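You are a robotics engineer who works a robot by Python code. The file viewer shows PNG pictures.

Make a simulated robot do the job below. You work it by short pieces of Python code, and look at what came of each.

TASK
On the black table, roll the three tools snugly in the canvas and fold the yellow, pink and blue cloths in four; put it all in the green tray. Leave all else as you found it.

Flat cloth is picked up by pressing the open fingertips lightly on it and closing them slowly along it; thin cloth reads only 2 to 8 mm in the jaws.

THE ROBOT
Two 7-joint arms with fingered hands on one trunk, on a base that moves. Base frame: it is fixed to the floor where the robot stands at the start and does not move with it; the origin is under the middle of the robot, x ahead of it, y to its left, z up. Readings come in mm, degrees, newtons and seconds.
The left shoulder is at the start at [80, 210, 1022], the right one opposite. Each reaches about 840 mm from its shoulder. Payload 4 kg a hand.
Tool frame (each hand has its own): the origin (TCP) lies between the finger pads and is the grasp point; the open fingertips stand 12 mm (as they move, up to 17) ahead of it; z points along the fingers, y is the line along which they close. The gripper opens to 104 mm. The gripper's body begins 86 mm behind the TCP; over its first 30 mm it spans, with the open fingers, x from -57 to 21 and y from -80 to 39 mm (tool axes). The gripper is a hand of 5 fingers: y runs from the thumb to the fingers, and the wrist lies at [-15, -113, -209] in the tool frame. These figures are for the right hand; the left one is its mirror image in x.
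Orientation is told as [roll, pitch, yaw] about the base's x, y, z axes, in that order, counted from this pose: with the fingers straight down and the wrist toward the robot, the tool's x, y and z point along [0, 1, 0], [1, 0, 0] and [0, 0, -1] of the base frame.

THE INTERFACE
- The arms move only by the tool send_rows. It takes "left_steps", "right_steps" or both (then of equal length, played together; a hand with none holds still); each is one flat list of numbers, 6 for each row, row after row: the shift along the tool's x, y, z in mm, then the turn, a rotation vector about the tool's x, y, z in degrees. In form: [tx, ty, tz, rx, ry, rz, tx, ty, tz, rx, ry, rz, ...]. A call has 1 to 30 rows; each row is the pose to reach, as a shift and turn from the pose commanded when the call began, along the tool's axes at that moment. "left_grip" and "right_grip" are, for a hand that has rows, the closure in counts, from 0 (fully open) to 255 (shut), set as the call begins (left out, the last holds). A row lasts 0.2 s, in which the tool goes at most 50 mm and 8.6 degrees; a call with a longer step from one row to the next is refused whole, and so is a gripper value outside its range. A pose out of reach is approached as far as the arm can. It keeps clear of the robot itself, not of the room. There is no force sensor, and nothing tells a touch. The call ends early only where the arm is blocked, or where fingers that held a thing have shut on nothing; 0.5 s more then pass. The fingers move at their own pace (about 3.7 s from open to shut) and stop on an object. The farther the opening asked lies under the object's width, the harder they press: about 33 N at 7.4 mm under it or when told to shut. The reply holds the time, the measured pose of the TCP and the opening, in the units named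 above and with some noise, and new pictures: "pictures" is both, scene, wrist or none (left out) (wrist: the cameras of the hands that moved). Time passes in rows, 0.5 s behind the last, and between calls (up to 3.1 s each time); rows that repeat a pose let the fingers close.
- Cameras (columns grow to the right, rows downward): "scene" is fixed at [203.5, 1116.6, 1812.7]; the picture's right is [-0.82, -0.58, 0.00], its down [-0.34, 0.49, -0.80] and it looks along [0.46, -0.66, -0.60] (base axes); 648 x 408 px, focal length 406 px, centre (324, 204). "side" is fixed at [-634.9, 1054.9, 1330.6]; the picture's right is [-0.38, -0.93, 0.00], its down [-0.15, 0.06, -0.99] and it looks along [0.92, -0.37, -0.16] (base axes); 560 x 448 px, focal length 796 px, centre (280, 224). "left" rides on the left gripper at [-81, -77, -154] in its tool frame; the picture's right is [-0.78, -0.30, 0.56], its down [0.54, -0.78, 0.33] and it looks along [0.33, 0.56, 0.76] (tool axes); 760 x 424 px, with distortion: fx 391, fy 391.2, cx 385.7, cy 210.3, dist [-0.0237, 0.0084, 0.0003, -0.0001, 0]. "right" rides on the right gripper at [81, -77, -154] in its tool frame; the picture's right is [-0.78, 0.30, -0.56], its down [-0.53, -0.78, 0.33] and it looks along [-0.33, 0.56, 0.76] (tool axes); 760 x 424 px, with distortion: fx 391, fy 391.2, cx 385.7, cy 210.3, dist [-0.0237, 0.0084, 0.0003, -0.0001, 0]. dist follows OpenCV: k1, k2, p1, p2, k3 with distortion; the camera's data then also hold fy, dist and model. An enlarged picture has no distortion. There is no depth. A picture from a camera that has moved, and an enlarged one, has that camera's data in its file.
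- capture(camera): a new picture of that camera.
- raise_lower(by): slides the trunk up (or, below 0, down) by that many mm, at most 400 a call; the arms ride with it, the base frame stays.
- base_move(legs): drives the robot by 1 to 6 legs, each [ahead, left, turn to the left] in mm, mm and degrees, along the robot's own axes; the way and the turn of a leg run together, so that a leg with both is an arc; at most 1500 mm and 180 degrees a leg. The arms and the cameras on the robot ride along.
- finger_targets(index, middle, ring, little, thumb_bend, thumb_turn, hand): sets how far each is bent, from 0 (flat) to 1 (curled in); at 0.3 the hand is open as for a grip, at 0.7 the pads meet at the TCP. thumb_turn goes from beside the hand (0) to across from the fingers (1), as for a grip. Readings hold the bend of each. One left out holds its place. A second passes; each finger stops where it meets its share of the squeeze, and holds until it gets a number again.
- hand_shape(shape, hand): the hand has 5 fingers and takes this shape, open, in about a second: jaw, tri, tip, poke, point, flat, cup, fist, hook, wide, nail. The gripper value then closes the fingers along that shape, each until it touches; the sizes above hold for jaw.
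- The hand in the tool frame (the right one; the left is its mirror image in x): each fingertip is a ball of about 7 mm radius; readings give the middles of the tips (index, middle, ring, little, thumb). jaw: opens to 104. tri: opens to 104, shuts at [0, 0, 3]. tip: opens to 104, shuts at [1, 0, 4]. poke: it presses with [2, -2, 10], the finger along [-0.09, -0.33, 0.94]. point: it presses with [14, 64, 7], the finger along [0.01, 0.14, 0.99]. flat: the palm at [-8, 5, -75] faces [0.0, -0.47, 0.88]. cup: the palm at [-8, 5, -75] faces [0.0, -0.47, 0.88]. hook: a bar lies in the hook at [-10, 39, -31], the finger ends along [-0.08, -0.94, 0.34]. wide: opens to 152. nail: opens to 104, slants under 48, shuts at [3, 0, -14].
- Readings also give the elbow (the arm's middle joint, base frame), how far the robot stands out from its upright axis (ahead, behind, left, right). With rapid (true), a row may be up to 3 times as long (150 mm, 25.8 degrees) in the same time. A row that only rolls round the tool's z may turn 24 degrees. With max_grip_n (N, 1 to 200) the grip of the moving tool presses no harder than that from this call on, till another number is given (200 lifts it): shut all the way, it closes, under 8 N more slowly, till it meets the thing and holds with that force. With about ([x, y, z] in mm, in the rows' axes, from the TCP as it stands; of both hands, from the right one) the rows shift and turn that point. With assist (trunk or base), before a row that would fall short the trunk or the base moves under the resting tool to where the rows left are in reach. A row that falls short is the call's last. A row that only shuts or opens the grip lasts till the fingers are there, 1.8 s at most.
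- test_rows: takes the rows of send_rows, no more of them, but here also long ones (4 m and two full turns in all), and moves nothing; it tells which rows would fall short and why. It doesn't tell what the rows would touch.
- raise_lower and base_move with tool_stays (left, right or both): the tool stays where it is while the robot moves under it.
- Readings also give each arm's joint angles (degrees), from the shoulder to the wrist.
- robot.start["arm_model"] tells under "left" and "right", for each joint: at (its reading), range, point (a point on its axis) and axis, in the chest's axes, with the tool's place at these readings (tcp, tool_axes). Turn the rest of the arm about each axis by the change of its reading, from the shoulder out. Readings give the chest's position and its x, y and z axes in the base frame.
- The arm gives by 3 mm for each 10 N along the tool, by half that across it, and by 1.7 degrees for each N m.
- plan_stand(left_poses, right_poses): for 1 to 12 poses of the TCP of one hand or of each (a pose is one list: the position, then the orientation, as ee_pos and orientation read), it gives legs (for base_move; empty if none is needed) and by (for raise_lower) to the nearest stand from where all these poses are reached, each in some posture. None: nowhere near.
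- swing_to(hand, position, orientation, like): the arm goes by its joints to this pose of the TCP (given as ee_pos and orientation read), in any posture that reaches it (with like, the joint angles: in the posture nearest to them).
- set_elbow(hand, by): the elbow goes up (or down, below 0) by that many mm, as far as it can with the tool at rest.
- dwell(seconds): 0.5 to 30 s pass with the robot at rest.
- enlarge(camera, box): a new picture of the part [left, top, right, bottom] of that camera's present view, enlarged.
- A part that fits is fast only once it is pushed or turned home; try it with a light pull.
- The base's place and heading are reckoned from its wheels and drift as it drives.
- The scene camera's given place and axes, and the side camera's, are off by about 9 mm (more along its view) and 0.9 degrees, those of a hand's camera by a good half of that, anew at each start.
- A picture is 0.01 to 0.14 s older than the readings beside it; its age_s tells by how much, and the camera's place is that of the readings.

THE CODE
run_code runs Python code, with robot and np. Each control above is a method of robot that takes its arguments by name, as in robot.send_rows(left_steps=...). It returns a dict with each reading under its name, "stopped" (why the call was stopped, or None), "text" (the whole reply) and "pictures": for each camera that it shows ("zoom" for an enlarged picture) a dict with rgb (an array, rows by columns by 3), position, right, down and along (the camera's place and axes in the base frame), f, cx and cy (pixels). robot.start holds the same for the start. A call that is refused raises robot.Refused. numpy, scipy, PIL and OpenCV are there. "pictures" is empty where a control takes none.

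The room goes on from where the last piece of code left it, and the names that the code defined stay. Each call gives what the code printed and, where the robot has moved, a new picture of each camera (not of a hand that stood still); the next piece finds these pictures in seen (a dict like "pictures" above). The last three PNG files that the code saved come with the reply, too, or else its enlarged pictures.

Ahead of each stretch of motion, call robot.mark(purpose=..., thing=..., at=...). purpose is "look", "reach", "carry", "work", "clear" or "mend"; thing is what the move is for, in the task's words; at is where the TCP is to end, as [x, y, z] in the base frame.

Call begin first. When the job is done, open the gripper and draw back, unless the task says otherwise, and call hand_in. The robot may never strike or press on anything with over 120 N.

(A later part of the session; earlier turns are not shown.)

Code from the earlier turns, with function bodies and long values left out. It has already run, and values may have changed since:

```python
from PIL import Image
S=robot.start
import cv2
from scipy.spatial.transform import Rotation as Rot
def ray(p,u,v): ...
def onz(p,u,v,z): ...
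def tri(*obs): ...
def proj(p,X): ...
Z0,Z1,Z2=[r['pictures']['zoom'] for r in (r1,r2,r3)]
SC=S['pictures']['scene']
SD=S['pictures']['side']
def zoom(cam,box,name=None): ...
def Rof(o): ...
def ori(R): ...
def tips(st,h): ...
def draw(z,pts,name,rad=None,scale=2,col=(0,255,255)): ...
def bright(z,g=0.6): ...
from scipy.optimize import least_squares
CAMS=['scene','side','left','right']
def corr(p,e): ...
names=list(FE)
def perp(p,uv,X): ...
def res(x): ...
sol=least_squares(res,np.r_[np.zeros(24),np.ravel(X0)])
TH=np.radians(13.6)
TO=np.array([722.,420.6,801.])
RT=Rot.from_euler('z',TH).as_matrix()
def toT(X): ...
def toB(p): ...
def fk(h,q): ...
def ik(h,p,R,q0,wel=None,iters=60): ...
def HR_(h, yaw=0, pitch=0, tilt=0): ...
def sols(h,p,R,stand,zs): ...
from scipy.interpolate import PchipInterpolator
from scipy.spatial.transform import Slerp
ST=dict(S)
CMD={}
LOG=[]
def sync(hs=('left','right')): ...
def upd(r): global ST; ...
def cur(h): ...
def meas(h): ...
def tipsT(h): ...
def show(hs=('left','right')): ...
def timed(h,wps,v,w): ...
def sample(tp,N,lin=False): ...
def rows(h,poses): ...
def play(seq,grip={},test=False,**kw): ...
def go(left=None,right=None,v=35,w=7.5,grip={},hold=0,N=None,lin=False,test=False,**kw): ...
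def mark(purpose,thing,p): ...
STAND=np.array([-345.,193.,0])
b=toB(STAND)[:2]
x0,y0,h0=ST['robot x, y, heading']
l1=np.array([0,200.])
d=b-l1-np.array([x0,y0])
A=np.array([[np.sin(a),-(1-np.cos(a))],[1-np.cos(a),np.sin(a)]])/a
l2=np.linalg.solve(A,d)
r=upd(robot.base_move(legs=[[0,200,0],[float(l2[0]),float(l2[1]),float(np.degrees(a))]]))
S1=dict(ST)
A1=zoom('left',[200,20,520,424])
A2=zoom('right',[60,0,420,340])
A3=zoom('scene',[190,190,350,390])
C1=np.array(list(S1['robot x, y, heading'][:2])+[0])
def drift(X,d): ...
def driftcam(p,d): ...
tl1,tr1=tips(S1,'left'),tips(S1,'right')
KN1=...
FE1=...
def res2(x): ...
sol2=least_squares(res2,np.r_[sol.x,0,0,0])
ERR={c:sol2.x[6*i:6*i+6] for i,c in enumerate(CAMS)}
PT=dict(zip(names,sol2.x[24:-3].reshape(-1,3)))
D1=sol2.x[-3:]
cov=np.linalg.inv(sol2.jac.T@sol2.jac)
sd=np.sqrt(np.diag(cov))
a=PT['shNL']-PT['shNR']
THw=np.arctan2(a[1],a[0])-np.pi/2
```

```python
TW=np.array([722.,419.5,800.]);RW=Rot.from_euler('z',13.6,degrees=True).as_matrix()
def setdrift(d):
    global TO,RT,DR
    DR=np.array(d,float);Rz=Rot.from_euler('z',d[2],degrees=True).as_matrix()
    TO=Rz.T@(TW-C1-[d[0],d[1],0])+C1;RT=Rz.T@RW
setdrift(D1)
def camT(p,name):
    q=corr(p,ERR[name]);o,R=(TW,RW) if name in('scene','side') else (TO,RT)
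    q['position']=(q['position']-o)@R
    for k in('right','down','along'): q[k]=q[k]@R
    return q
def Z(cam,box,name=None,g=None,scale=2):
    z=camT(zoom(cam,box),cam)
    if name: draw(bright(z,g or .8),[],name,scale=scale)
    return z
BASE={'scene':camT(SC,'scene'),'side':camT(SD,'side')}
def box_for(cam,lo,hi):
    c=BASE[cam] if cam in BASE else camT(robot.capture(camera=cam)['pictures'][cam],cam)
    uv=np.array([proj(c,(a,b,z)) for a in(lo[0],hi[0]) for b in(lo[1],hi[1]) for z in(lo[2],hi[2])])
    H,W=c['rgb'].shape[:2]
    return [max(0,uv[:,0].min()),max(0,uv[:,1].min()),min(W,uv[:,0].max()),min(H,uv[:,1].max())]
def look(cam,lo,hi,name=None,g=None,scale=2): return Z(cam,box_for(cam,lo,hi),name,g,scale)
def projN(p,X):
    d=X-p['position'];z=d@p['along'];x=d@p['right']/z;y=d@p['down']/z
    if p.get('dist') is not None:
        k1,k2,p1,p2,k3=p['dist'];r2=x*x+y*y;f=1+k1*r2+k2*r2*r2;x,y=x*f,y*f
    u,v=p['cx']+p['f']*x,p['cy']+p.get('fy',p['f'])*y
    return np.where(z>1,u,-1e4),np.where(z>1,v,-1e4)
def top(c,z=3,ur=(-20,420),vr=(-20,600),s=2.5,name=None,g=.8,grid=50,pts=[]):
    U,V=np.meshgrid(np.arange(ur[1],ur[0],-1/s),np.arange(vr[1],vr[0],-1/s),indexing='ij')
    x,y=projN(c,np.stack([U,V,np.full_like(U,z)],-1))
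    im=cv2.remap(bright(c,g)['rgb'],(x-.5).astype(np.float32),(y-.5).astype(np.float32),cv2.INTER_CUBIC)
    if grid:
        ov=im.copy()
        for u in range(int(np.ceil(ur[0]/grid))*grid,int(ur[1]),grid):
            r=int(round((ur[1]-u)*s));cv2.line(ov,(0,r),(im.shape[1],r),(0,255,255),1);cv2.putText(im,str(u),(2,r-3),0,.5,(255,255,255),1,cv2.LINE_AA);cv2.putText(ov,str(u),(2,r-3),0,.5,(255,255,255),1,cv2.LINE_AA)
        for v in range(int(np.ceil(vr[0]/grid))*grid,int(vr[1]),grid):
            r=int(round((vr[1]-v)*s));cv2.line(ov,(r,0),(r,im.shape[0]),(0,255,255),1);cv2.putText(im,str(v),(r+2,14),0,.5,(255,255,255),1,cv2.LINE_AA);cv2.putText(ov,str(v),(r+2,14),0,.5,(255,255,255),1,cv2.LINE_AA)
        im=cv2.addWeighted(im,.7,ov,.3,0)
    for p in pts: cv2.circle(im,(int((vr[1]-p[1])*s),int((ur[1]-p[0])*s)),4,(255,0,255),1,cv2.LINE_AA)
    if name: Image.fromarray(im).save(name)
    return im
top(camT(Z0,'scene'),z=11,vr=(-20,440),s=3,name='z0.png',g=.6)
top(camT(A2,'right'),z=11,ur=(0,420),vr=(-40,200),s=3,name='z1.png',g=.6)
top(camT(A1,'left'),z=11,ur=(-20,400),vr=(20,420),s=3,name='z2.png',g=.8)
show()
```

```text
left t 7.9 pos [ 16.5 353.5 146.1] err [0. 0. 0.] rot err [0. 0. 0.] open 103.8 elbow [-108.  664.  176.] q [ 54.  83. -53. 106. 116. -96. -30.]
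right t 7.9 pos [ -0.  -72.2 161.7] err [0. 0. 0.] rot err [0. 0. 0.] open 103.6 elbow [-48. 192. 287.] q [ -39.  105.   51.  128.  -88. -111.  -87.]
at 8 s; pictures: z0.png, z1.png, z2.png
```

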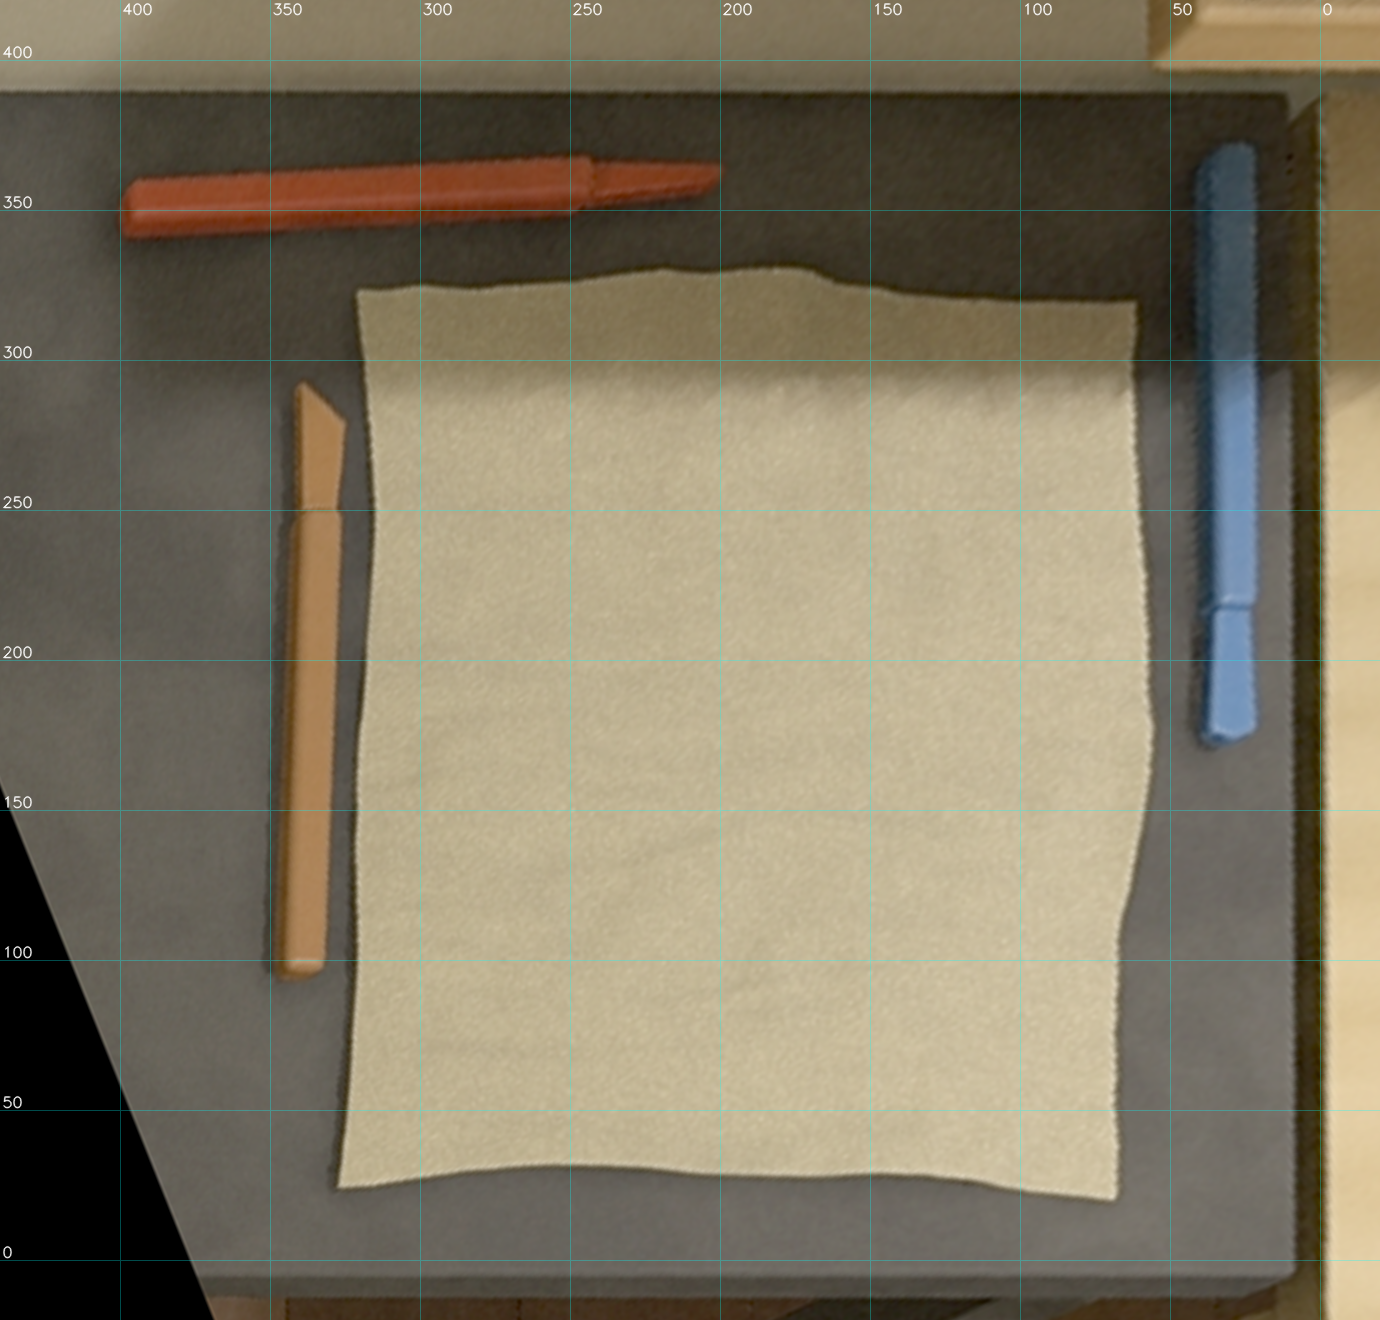

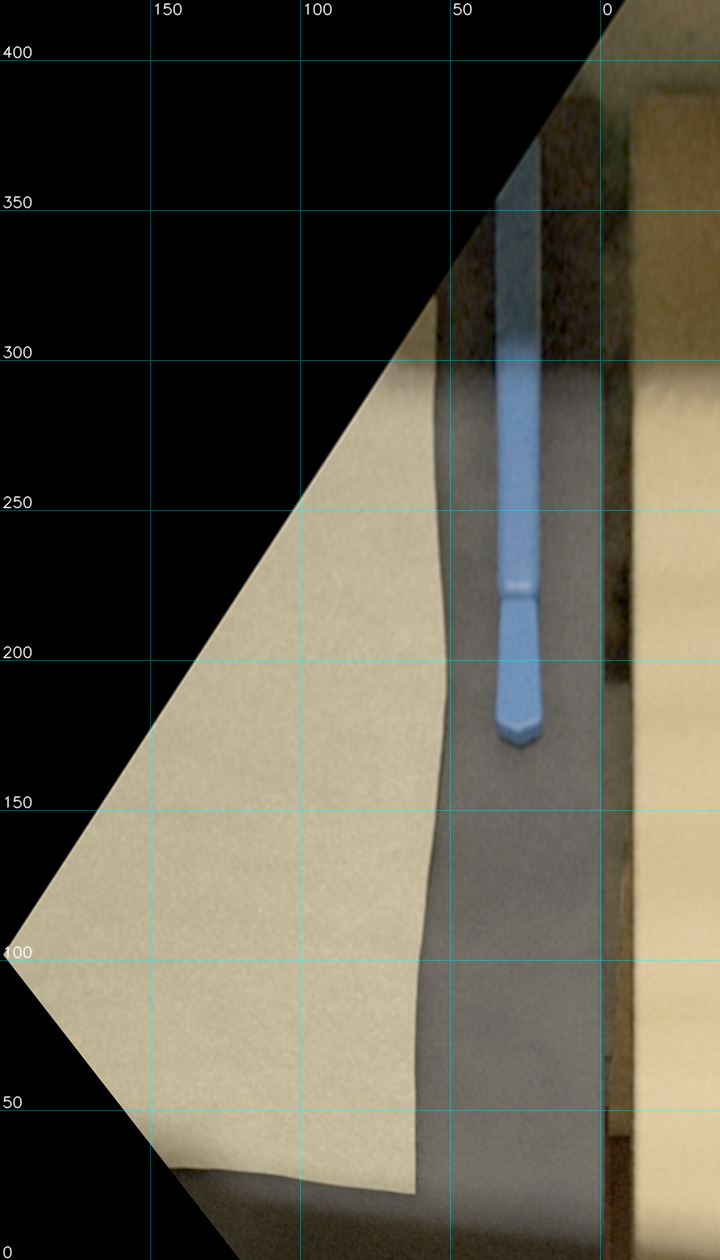

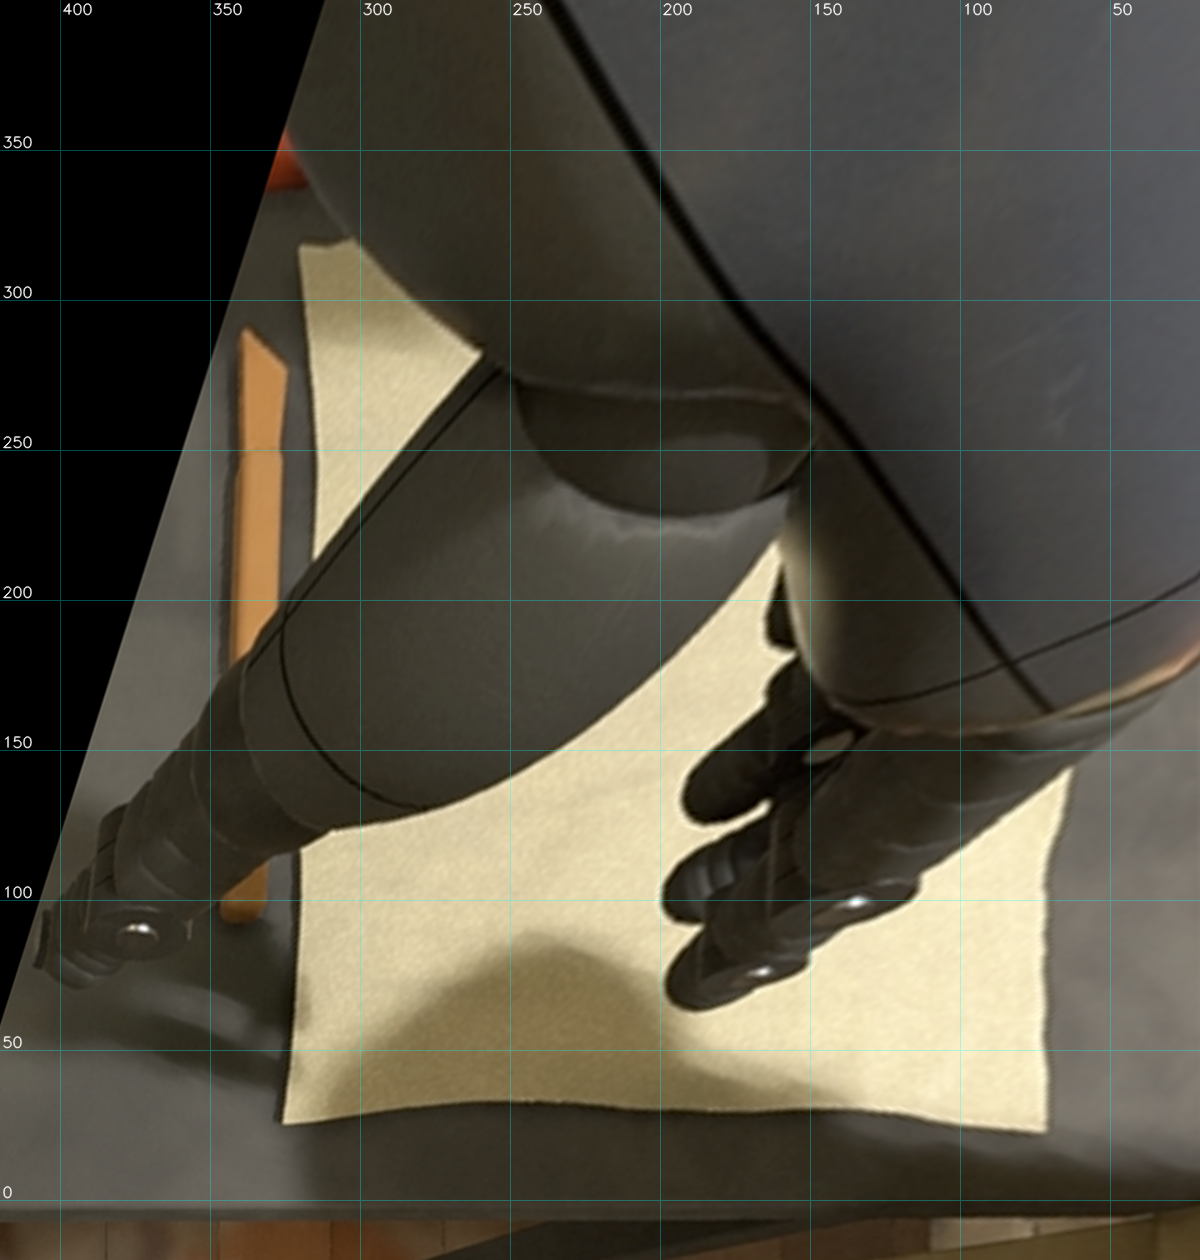

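```python
def chest():
    return toT(ST['chest position']),RT.T@np.array(ST['chest axes']).T
def fkT(h,q,dz=0):
    c,Rc=chest();t,R,P,A=fk(h,q);c=c+[0,0,dz];return c+Rc@t,Rc@R,c+P@Rc.T
def ikT(h,p,R,q0,dz=0):
    c,Rc=chest();return ik(h,Rc.T@(np.array(p)-c-[0,0,dz]),Rc.T@R,np.array(q0,float))
print(chest()[0],fkT('right',ST['right_joint angles'])[0],meas('right')[0])
q0=np.array(ST['right_joint angles'])
q1,e=ikT('right',(40,28,100),HR_('right',90),[45,70,-70,90,105,-90,-50]);print(q1,e)
for s in np.linspace(0,1,11):
    t,R,P=fkT('right',q0+(q1-q0)*s);print(round(s,1),t.round(0),'elbow',P[3].round(0),'wrist',P[5].round(0))
go(right=[((40,28,100),HR_('right',90))],test=True)
```

```text
[-343.4  202.3  222.4] [ -1.4 -73.7 161.9] [ -0.  -72.2 161.7]
[ 58.6  77.5 -59.5 103.8 111.1 -95.6 -40.3] 0.0032826440334740364
0.0 [ -1. -74. 162.] elbow [-48. 191. 287.] wrist [-115.  -90.  371.]
0.1 [  45. -137.  253.] elbow [-13. 151. 270.] wrist [-134.  -90.  403.]
0.2 [  63. -166.  358.] elbow [ 14. 104. 254.] wrist [-147.  -78.  431.]
0.3 [  71. -148.  449.] elbow [ 31.  52. 238.] wrist [-150.  -58.  452.]
0.4 [ 88. -95. 498.] elbow [ 37.  -3. 223.] wrist [-140.  -35.  463.]
0.5 [119. -31. 492.] elbow [ 33. -58. 208.] wrist [-117.  -14.  465.]
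0.6 [153.  19. 433.] elbow [  18. -111.  195.] wrist [-83.  -1. 456.]
0.7 [170.  43. 338.] elbow [  -6. -159.  182.] wrist [-43.  -1. 435.]
0.8 [155.  43. 234.] elbow [ -39. -202.  169.] wrist [ -3. -16. 403.]
0.9 [107.  34. 148.] elbow [ -79. -237.  158.] wrist [ 32. -45. 360.]
1.0 [ 40.  28. 100.] elbow [-124. -264.  147.] wrist [ 55. -85. 309.]
right hand would fall short: row 3, 4, 5, 6, 7, 8, 9, 10, 11, 12 (row 3: the arm would meet the robot's body; short by 10.0 mm and 7.0 degrees; another posture of the arm reaches the last pose; with assist the robot looks for a place from which the rows are in reach)
right fingertips at the last pose, as now bent (base frame): [[732.0, 498.0, 897.0], [748.0, 503.0, 896.0], [764.0, 507.0, 900.0], [779.0, 508.0, 919.0], [765.0, 386.0, 898.0]]
at 8 s; pictures: scene, side
```

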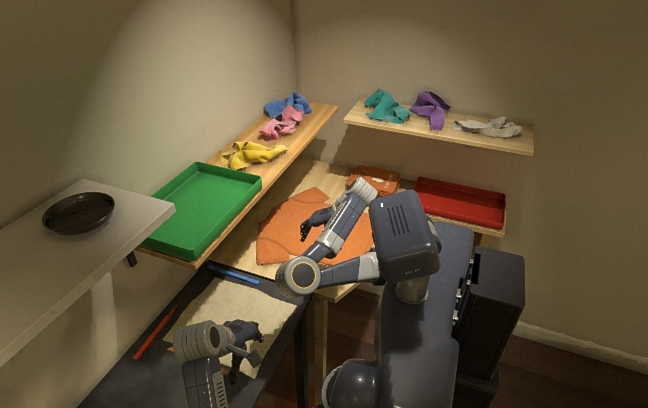

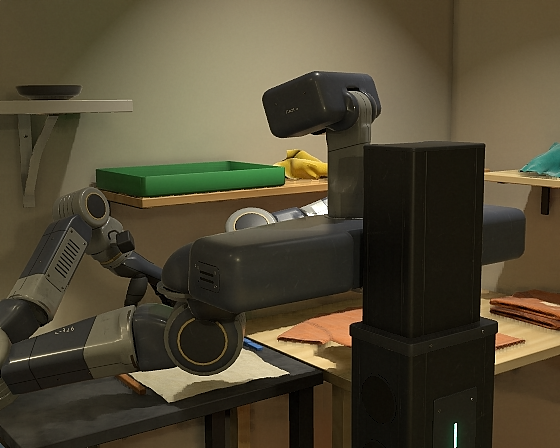

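```python
mark('reach','blue tool',(278,27.5,13.5))
r=upd(robot.raise_lower(by=120,tool_stays='both'));sync();show();print(chest()[0])
go(right=[((60,28,75),HR_('right',90))],test=True)
q0=np.array(ST['right_joint angles'])
for tgt,R,g in [((40,28,90),HR_('right',90),[45,60,-70,90,105,-90,-50]),((20,-20,120),HR_('right',20,15),[40,30,-50,110,20,-80,10])]:
    q1,e=ikT('right',tgt,R,g);print(q1,e)
    for s in np.linspace(0,1,11):
        t,R,P=fkT('right',q0+(q1-q0)*s);print(round(s,1),t.round(0),'elbow',P[3].round(0),'wrist',P[5].round(0))
```

```text
left t 10.3 pos [ 18.1 354.5 144.8] err [0. 0. 0.] rot err [0. 0. 0.] open 103.8 elbow [-152.  660.  215.] q [ 61.  66. -69. 112. 100. -90. -41.]
right t 10.3 pos [  1.2 -71.1 161.2] err [0. 0. 0.] rot err [0. 0. 0.] open 103.6 elbow [-50. 205. 349.] q [-40.  92.  80. 139. -61. -99. -94.]
[-342.4  203.4  342.3]
every row is in reach
right fingertips at the last pose, as now bent (base frame): [[751.0, 501.0, 873.0], [767.0, 506.0, 872.0], [783.0, 510.0, 876.0], [798.0, 512.0, 895.0], [784.0, 389.0, 874.0]]
[ 65.2  58.6 -74.3 105.9  92.8 -90.  -52.6] 0.005399571114170034
0.0 [ -0. -72. 161.] elbow [-49. 204. 349.] wrist [-114.  -88.  371.]
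0.1 [  58. -162.  265.] elbow [-13. 160. 326.] wrist [-119. -107.  414.]
0.2 [  80. -208.  388.] elbow [ 13. 108. 304.] wrist [-127. -110.  457.]
0.3 [  89. -198.  496.] elbow [ 27.  51. 283.] wrist [-128.  -99.  493.]
0.4 [ 108. -143.  558.] elbow [ 28.  -7. 264.] wrist [-118.  -78.  517.]
0.5 [142. -74. 557.] elbow [ 17. -65. 246.] wrist [-94. -55. 526.]
0.6 [178. -17. 495.] elbow [  -6. -118.  230.] wrist [-59. -37. 515.]
0.7 [196.  14. 389.] elbow [ -38. -164.  216.] wrist [-18. -32. 485.]
0.8 [177.  22. 269.] elbow [ -79. -201.  203.] wrist [ 20. -40. 437.]
0.9 [121.  22. 162.] elbow [-124. -228.  192.] wrist [ 47. -59. 373.]
1.0 [40. 28. 90.] elbow [-171. -244.  181.] wrist [ 55. -85. 299.]
[  62.3    2.6  -30.5  140.6   39.8 -100.5  -28. ] 0.019558333364396458
0.0 [ -0. -72. 161.] elbow [-49. 204. 349.] wrist [-114.  -88.  371.]
0.1 [  15. -157.  208.] elbow [-17. 161. 298.] wrist [-129. -103.  391.]
0.2 [  15. -216.  262.] elbow [ -1. 108. 250.] wrist [-140. -107.  407.]
0.3 [  16. -247.  310.] elbow [ -3.  54. 204.] wrist [-144. -105.  416.]
0.4 [  23. -253.  338.] elbow [-22.   4. 162.] wrist [-143. -101.  416.]
0.5 [  38. -243.  337.] elbow [-56. -36. 125.] wrist [-137.  -98.  408.]
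0.6 [  54. -223.  307.] elbow [-101.  -63.   95.] wrist [-130.  -98.  392.]
0.7 [  61. -193.  255.] elbow [-151.  -73.   71.] wrist [-125.  -98.  369.]
0.8 [  56. -150.  195.] elbow [-199.  -66.   54.] wrist [-124.  -99.  343.]
0.9 [ 40. -91. 145.] elbow [-242.  -44.   44.] wrist [-125.  -97.  317.]
1.0 [ 20. -20. 120.] elbow [-273.   -9.   42.] wrist [-129.  -90.  293.]
at 10 s; pictures: scene, side
```

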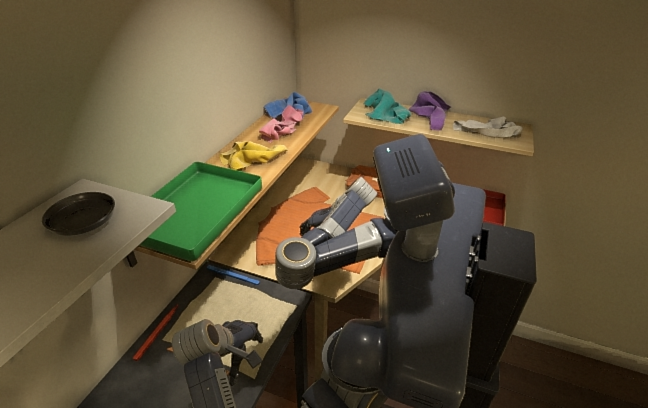

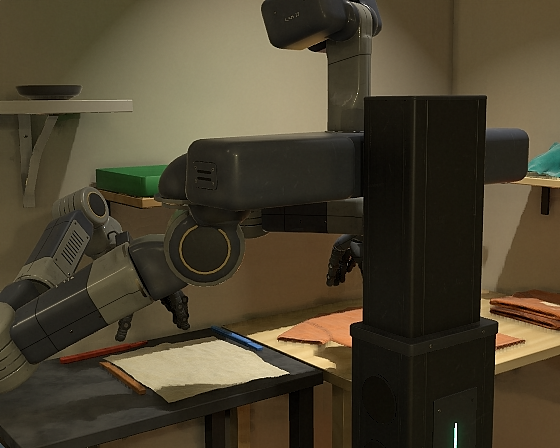

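```python
for h in('left','right'): upd(robot.hand_shape(shape='tri',hand=h))
print(ST['right_fingertips'],ST['right_bend'],ST['right_opening'])
def G(w): return float(np.clip(255*(1-w/104.),0,255))
go(left=[((90,340,75),HR_('left',90))],right=[((70,0,80),HR_('right',25))],grip={'left':G(40),'right':G(40)},v=25)
show()
r=upd(robot.set_elbow(hand='right',by=-260));print(r['text'][:200]);show()
print(ST['right_fingertips'],ST['right_bend'],ST['right_opening'])
```

```text
[[8.0, 57.9, 3.0], [-8.8, 58.7, 4.5], [-25.5, -8.3, -48.4], [-36.9, -9.0, -56.1], [0.2, -59.2, 2.5]] [0.31, 0.3, 0.92, 0.93, 0.3, 0.97] 102.2
left t 14.4 pos [ 89.5 339.8  75.5] err [-0.5 -0.2  0.5] rot err [ 0.1  0.2 -0. ] open 38.8 elbow [-121.  632.  197.] q [ 52.  62. -75.  95.  92. -83. -52.]
right t 14.4 pos [69.7 -1.4 80.9] err [-0.3 -1.4  0.9] rot err [-0.1  0.  -0.2] open 39.0 elbow [-83. 232. 312.] q [ -49.   84.  100.  124.  -42.  -93. -102.]
t: 16.9
left_ee_pos: [726.2, 757.1, 875.8]
left_orientation: [-0.2, 0.1, -76.4]
left_opening: 38.8
left_shape: tri
left_bend: [0.55, 0.55, 0.95, 0.96, 0.55, 1.0]
left_fingertips: [[-9.3, 26.3, 3.6], [
left t 16.9 pos [ 89.5 339.2  75.8] err [-0.5 -0.8  0.8] rot err [ 0.1  0.2 -0. ] open 38.8 elbow [-121.  632.  197.] q [ 52.  62. -75.  95.  92. -83. -52.]
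right t 16.9 pos [69.  -2.5 80.9] err [-1.  -2.5  0.9] rot err [-0.1  0.  -0.2] open 39.2 elbow [-187.   35.   55.] q [ -20.   20.   38.  124.   14. -111.  -36.]
[[9.0, 27.0, 4.0], [-9.0, 27.4, 3.6], [-25.4, -7.9, -54.7], [-35.6, -7.9, -61.7], [-0.1, -28.2, 2.9]] [0.55, 0.54, 0.95, 0.96, 0.55, 1.0] 39.2
at 17 s; pictures: scene, right, left, side
```

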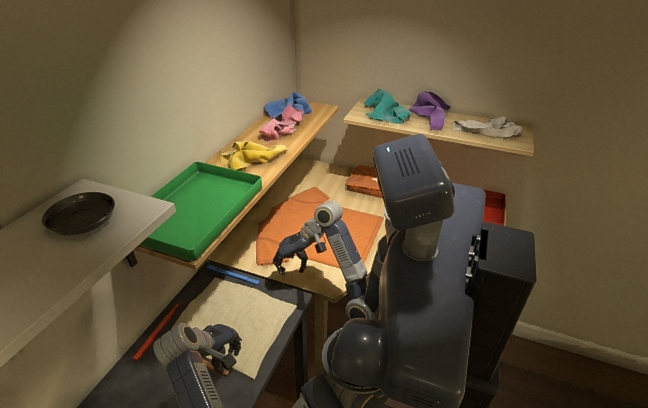

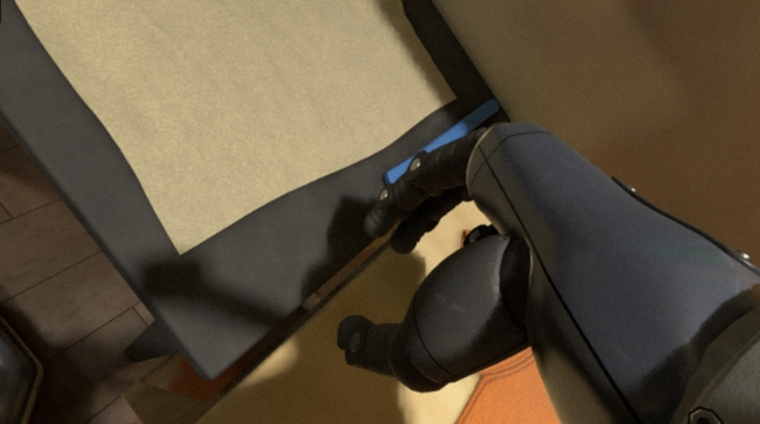

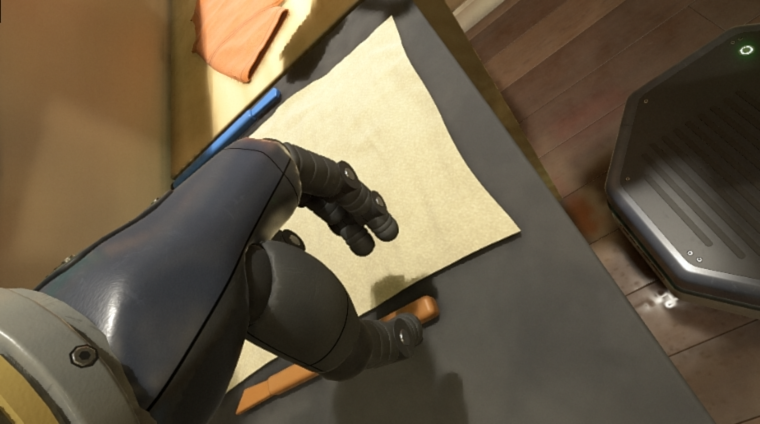

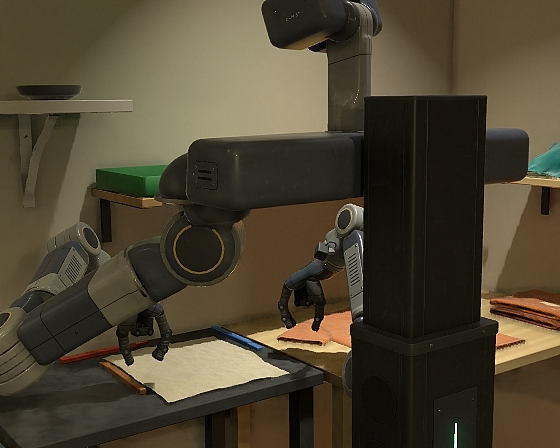

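```python
sync()
def G(w): return float(np.clip(255*(1-(w+1)/104.),0,255))
mark('reach','orange and blue tools',(191,335.6,13.5))
go(left=[((140,337,45),HR_('left',92)),((191,335.6,32),)],right=[((110,10,50),HR_('right',65)),((190,24,40),HR_('right',88)),((278,27.5,32),HR_('right',90))],grip={'left':G(26),'right':G(26)},v=28)
show();print(tipsT('left'),tipsT('right'))
a=look('left',(150,300,0),(240,370,40),'z0.png');b=look('right',(230,-10,0),(330,65,40),'z1.png')
print(toT(ST['chest position']))
```

```text
left t 20.4 pos [191.6 335.3  33. ] err [ 0.6 -0.3  1. ] rot err [-0.1 -0.4 -0.1] open 28.2 elbow [-60. 584. 207.] q [ 35.  64. -71.  65.  93. -81. -70.]
right t 20.4 pos [278.7  29.4  32.4] err [0.7 1.9 0.4] rot err [0.2 0.1 0.1] open 26.4 elbow [ -3. -43. 196.] q [  8.  65.   1.  31.  37. -99. -94.]
[[181.4 315.5  29. ]
 [199.8 314.6  29.6]
 [216.  341.6  88.5]
 [227.6 342.6  95.1]
 [192.3 357.4  29.7]] [[269.9  49.5  28.2]
 [287.7  49.6  28.7]
 [304.2  21.4  87. ]
 [316.   20.9  93.9]
 [278.2   7.9  29.2]]
[-341.   202.7  342.2]
at 20 s; pictures: scene, right, left, side, z0.png, z1.png
```

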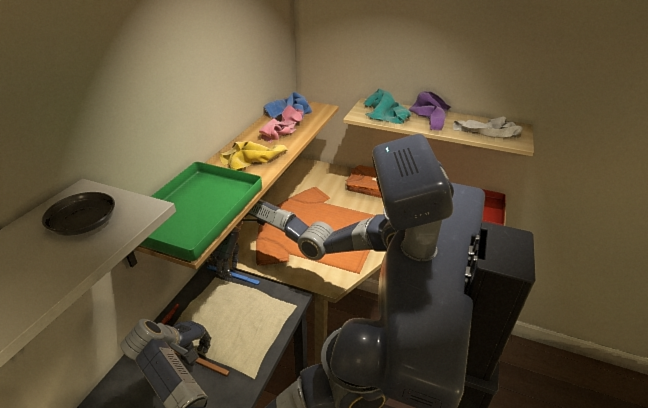

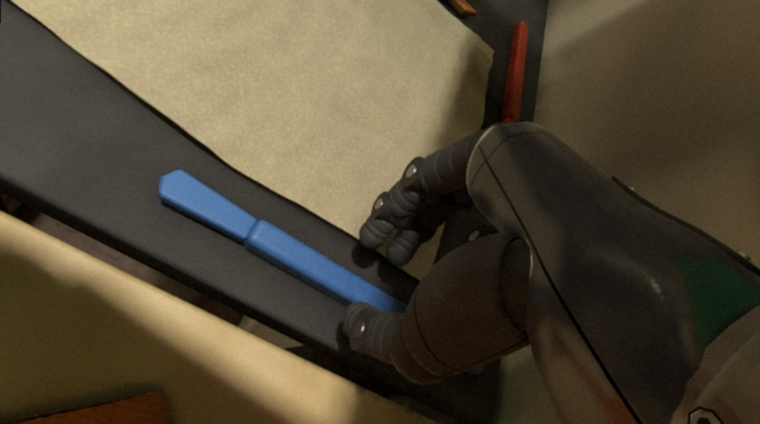

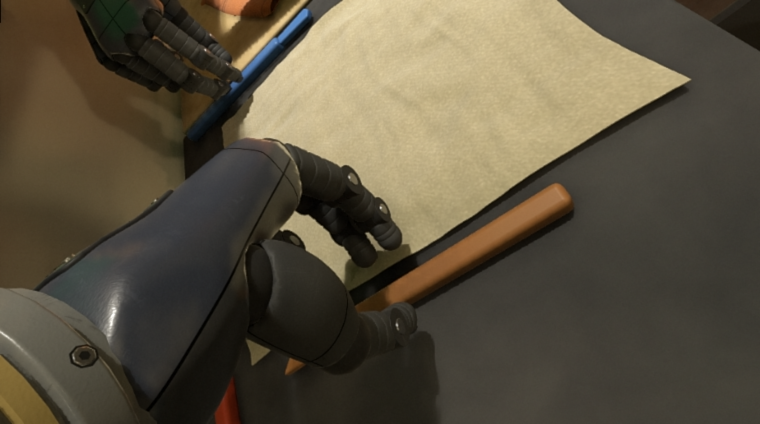

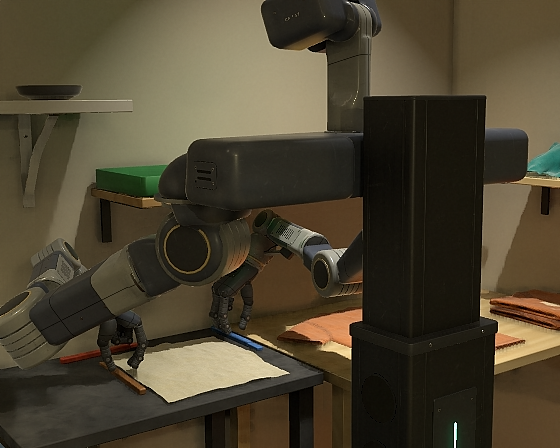

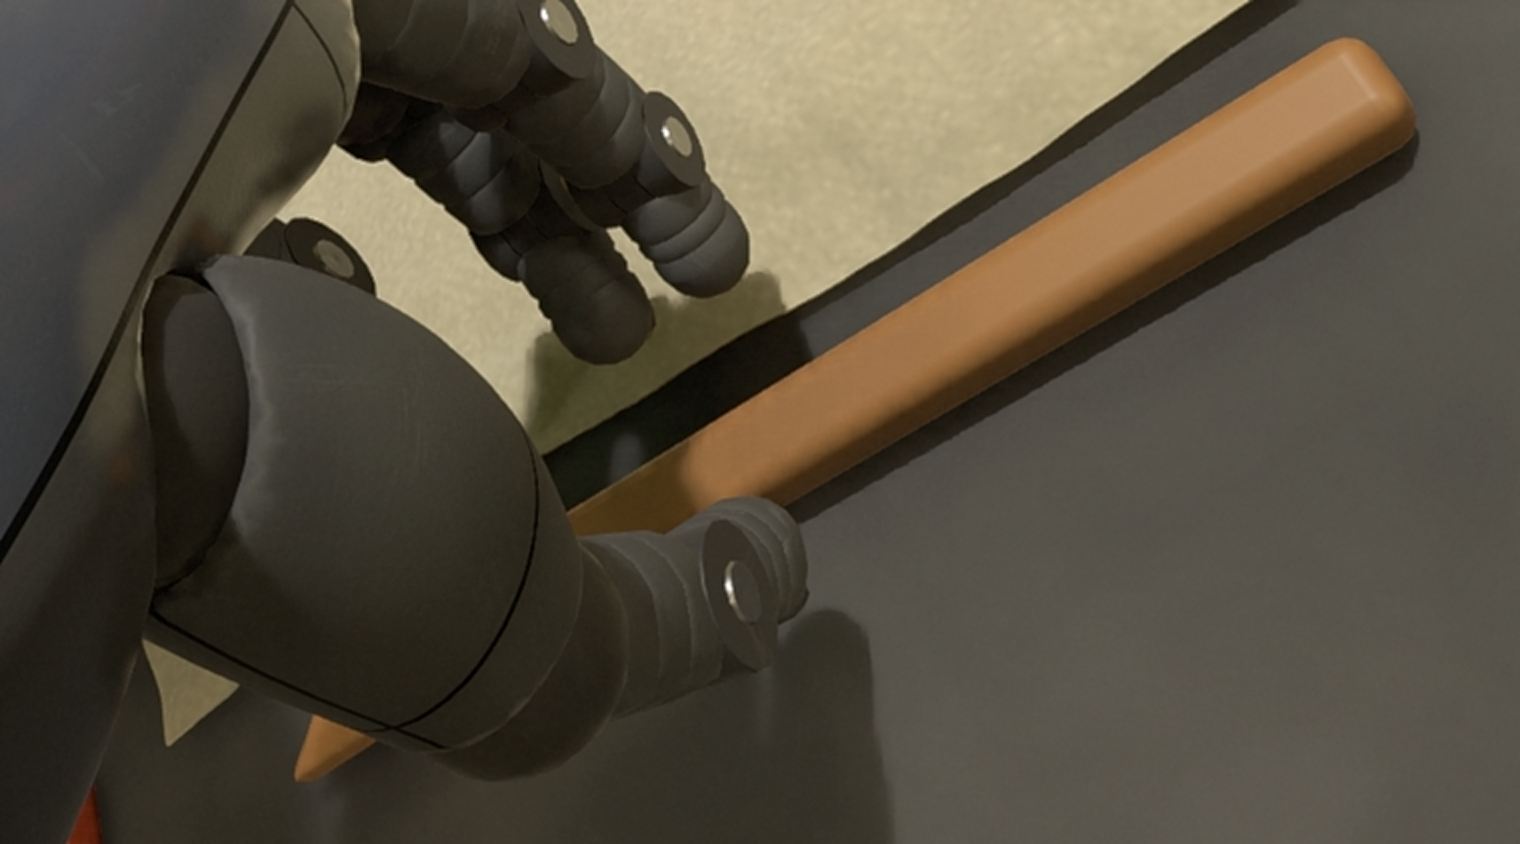

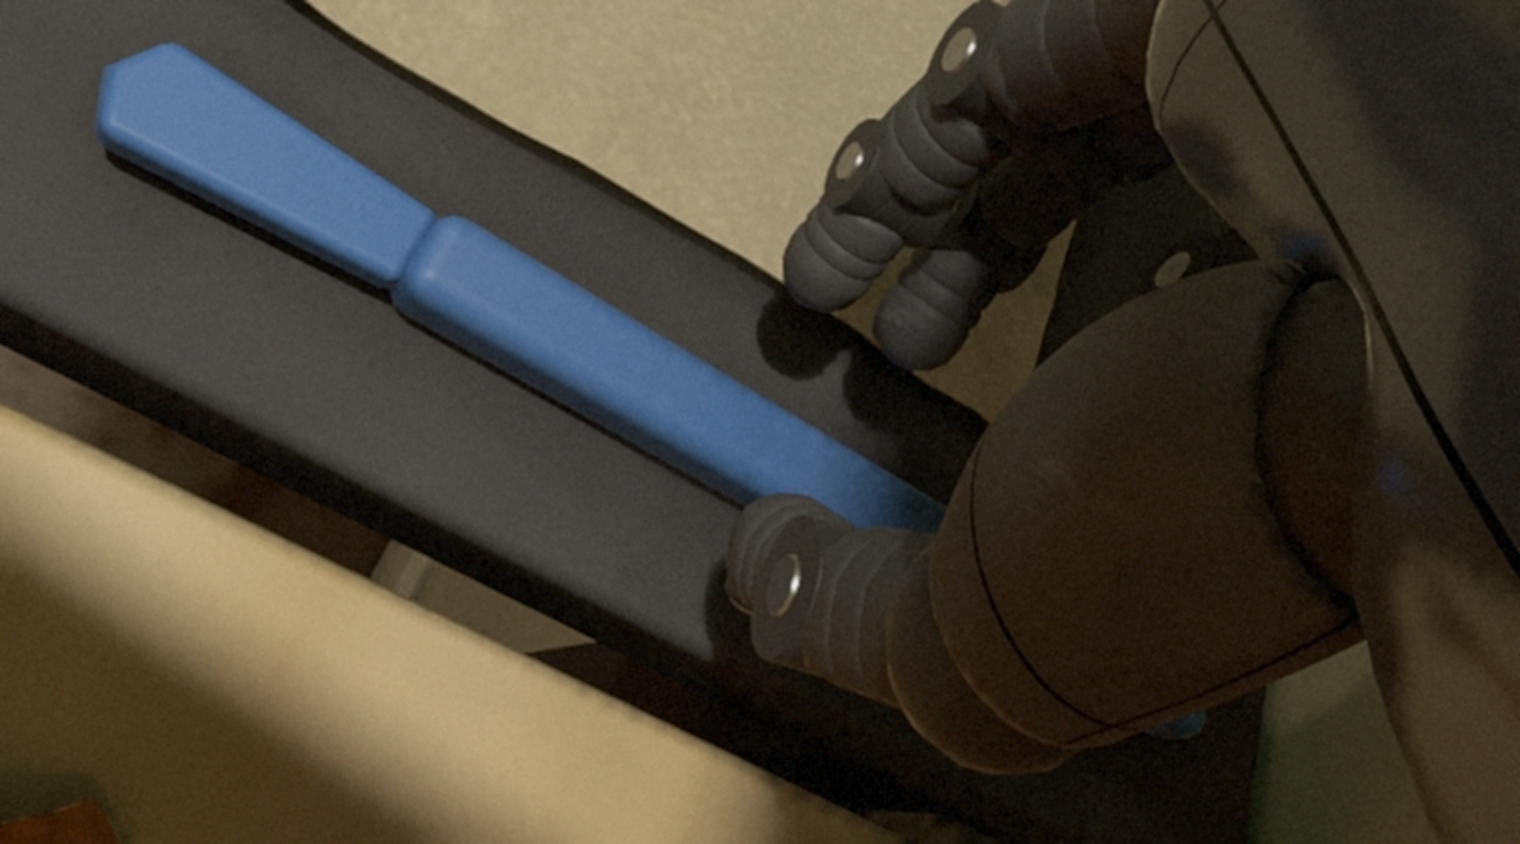

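```python
ia=top(a,z=10,ur=(80,300),vr=(290,380),s=4,grid=10,pts=tipsT('left')[[0,1,4]]);ib=top(b,z=10,ur=(160,380),vr=(-15,75),s=4,grid=10,pts=tipsT('right')[[0,1,4]])
Image.fromarray(np.hstack([ia,ib])).save('z0.png')
ia=draw(bright(a),tipsT('left'),None,7,1);ib=draw(bright(b),tipsT('right'),None,7,1)
Image.fromarray(np.vstack([ia,ib])).save('z1.png')
Lc=camT(seen['left'],'left');Rc_=camT(seen['right'],'right')
print(onz(Lc,690.5,80,4),tri((Lc,690.5,80),(camT(A1,'left'),482,276.5)),tri((Rc_,160,181),(camT(A2,'right'),334,116)))
c=look('side',(150,300,0),(240,370,60));draw(bright(c),tipsT('left'),'z2.png',7)
```

```text
[ 29.3 323.1   4. ] (array([ 28.4, 322.3,   2. ]), [0.2, 0.2]) (array([176.9,  25.9,  10.6]), [1.5, 1.5])
at 20 s; pictures: z0.png, z1.png, z2.png
```

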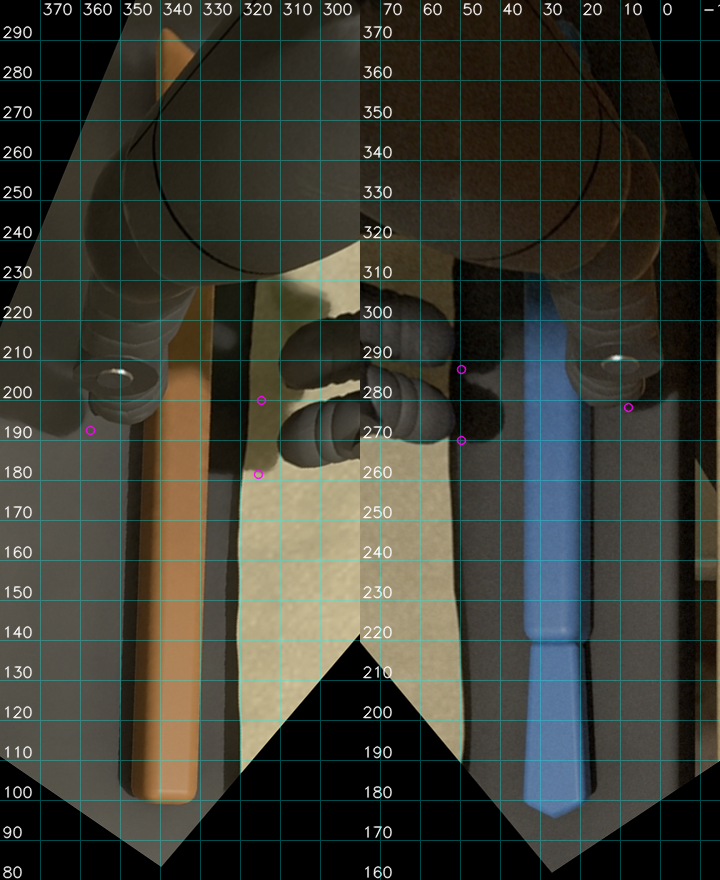

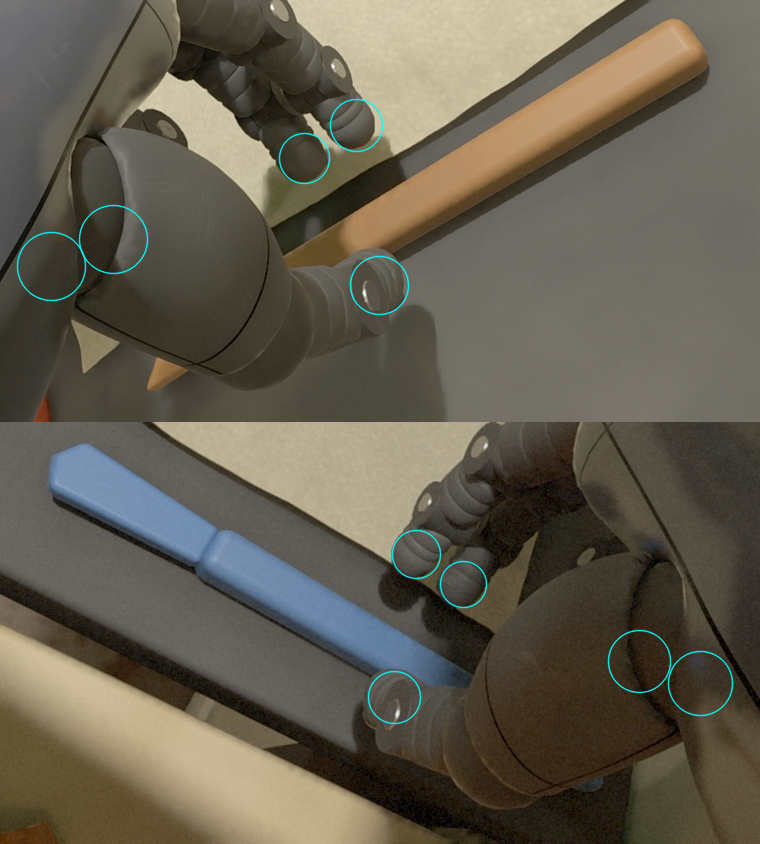

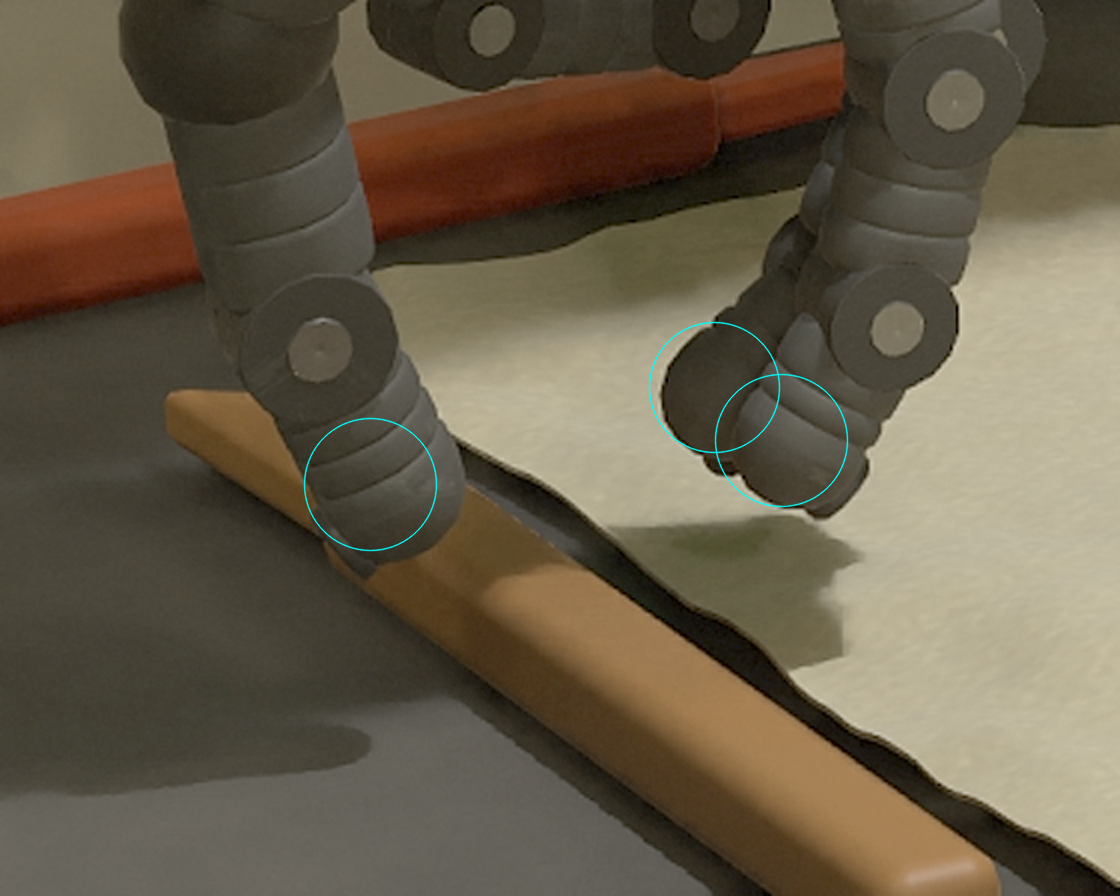

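```python
sync()
go(left=[((191.6,337.5,13),HR_('left',92))],right=[((278.5,27.5,12.5),HR_('right',90))],grip={'left':G(22)},N=3)
show();print(tipsT('left')[[0,1,4]],tipsT('right')[[0,1,4]])
go(left=[((191.6,336.3,13),)],right=[(cur('right')[0],)],grip={'left':255,'right':255},N=2,max_grip_n=14)
show();print(tipsT('left')[[0,1,4]],tipsT('right')[[0,1,4]])
mark('carry','orange and blue tools',(117,191,18))
go(left=[((190,336,35),)],right=[((276,27.5,35),)],N=3)
show()
c=look('side',(90,290,0),(300,370,60),'z0.png');c=look('side',(170,0,0),(380,60,60),'z1.png')
```

```text
left t 21.5 pos [191.4 337.5  12.6] err [-0.2  0.  -0.4] rot err [ 0.   0.1 -0.1] open 21.2 elbow [-62. 582. 202.] q [ 35.  63. -72.  63.  93. -79. -72.]
right t 21.5 pos [278.2  26.8  12.6] err [-0.3 -0.7  0.1] rot err [-0.1 -0.5  0.1] open 26.4 elbow [ -7. -43. 190.] q [  9.  63.   0.  30.  36. -97. -96.]
[[182.3 318.1   8.3]
 [199.1 318.7   8.2]
 [192.  356.5   9.7]] [[269.4  46.9   8.2]
 [287.2  46.9   8.8]
 [277.7   5.3   9.5]]
left t 23.2 pos [191.9 336.9  12.6] err [ 0.3  0.6 -0.4] rot err [ 0.   0.1 -0.1] open 10.6 elbow [-61. 581. 202.] q [ 35.  63. -72.  63.  93. -79. -72.]
right t 23.2 pos [278.3  27.7  12.7] err [-0.2  0.2  0.2] rot err [ 0.  -0.4  0.1] open 9.4 elbow [ -7. -43. 190.] q [  9.  63.   0.  30.  37. -97. -96.]
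[[183.6 325.6   8.3]
 [200.5 324.8  10.1]
 [192.5 349.3  10.8]] [[269.4  38.3   8.3]
 [286.8  39.3   9.5]
 [279.   14.8  10.4]]
left t 24.3 pos [189.9 336.1  34.4] err [-0.1  0.1 -0.6] rot err [ 0.1  0.1 -0.1] open 10.6 elbow [-60. 585. 209.] q [ 35.  65. -71.  65.  94. -81. -69.]
right t 24.3 pos [275.2  27.8  35. ] err [-0.8  0.3  0. ] rot err [ 0.  -0.4  0.1] open 9.2 elbow [ -7. -43. 190.] q [   8.   63.    1.   34.   37. -100.  -93.]
at 24 s; pictures: scene, right, left, side, z0.png, z1.png
```

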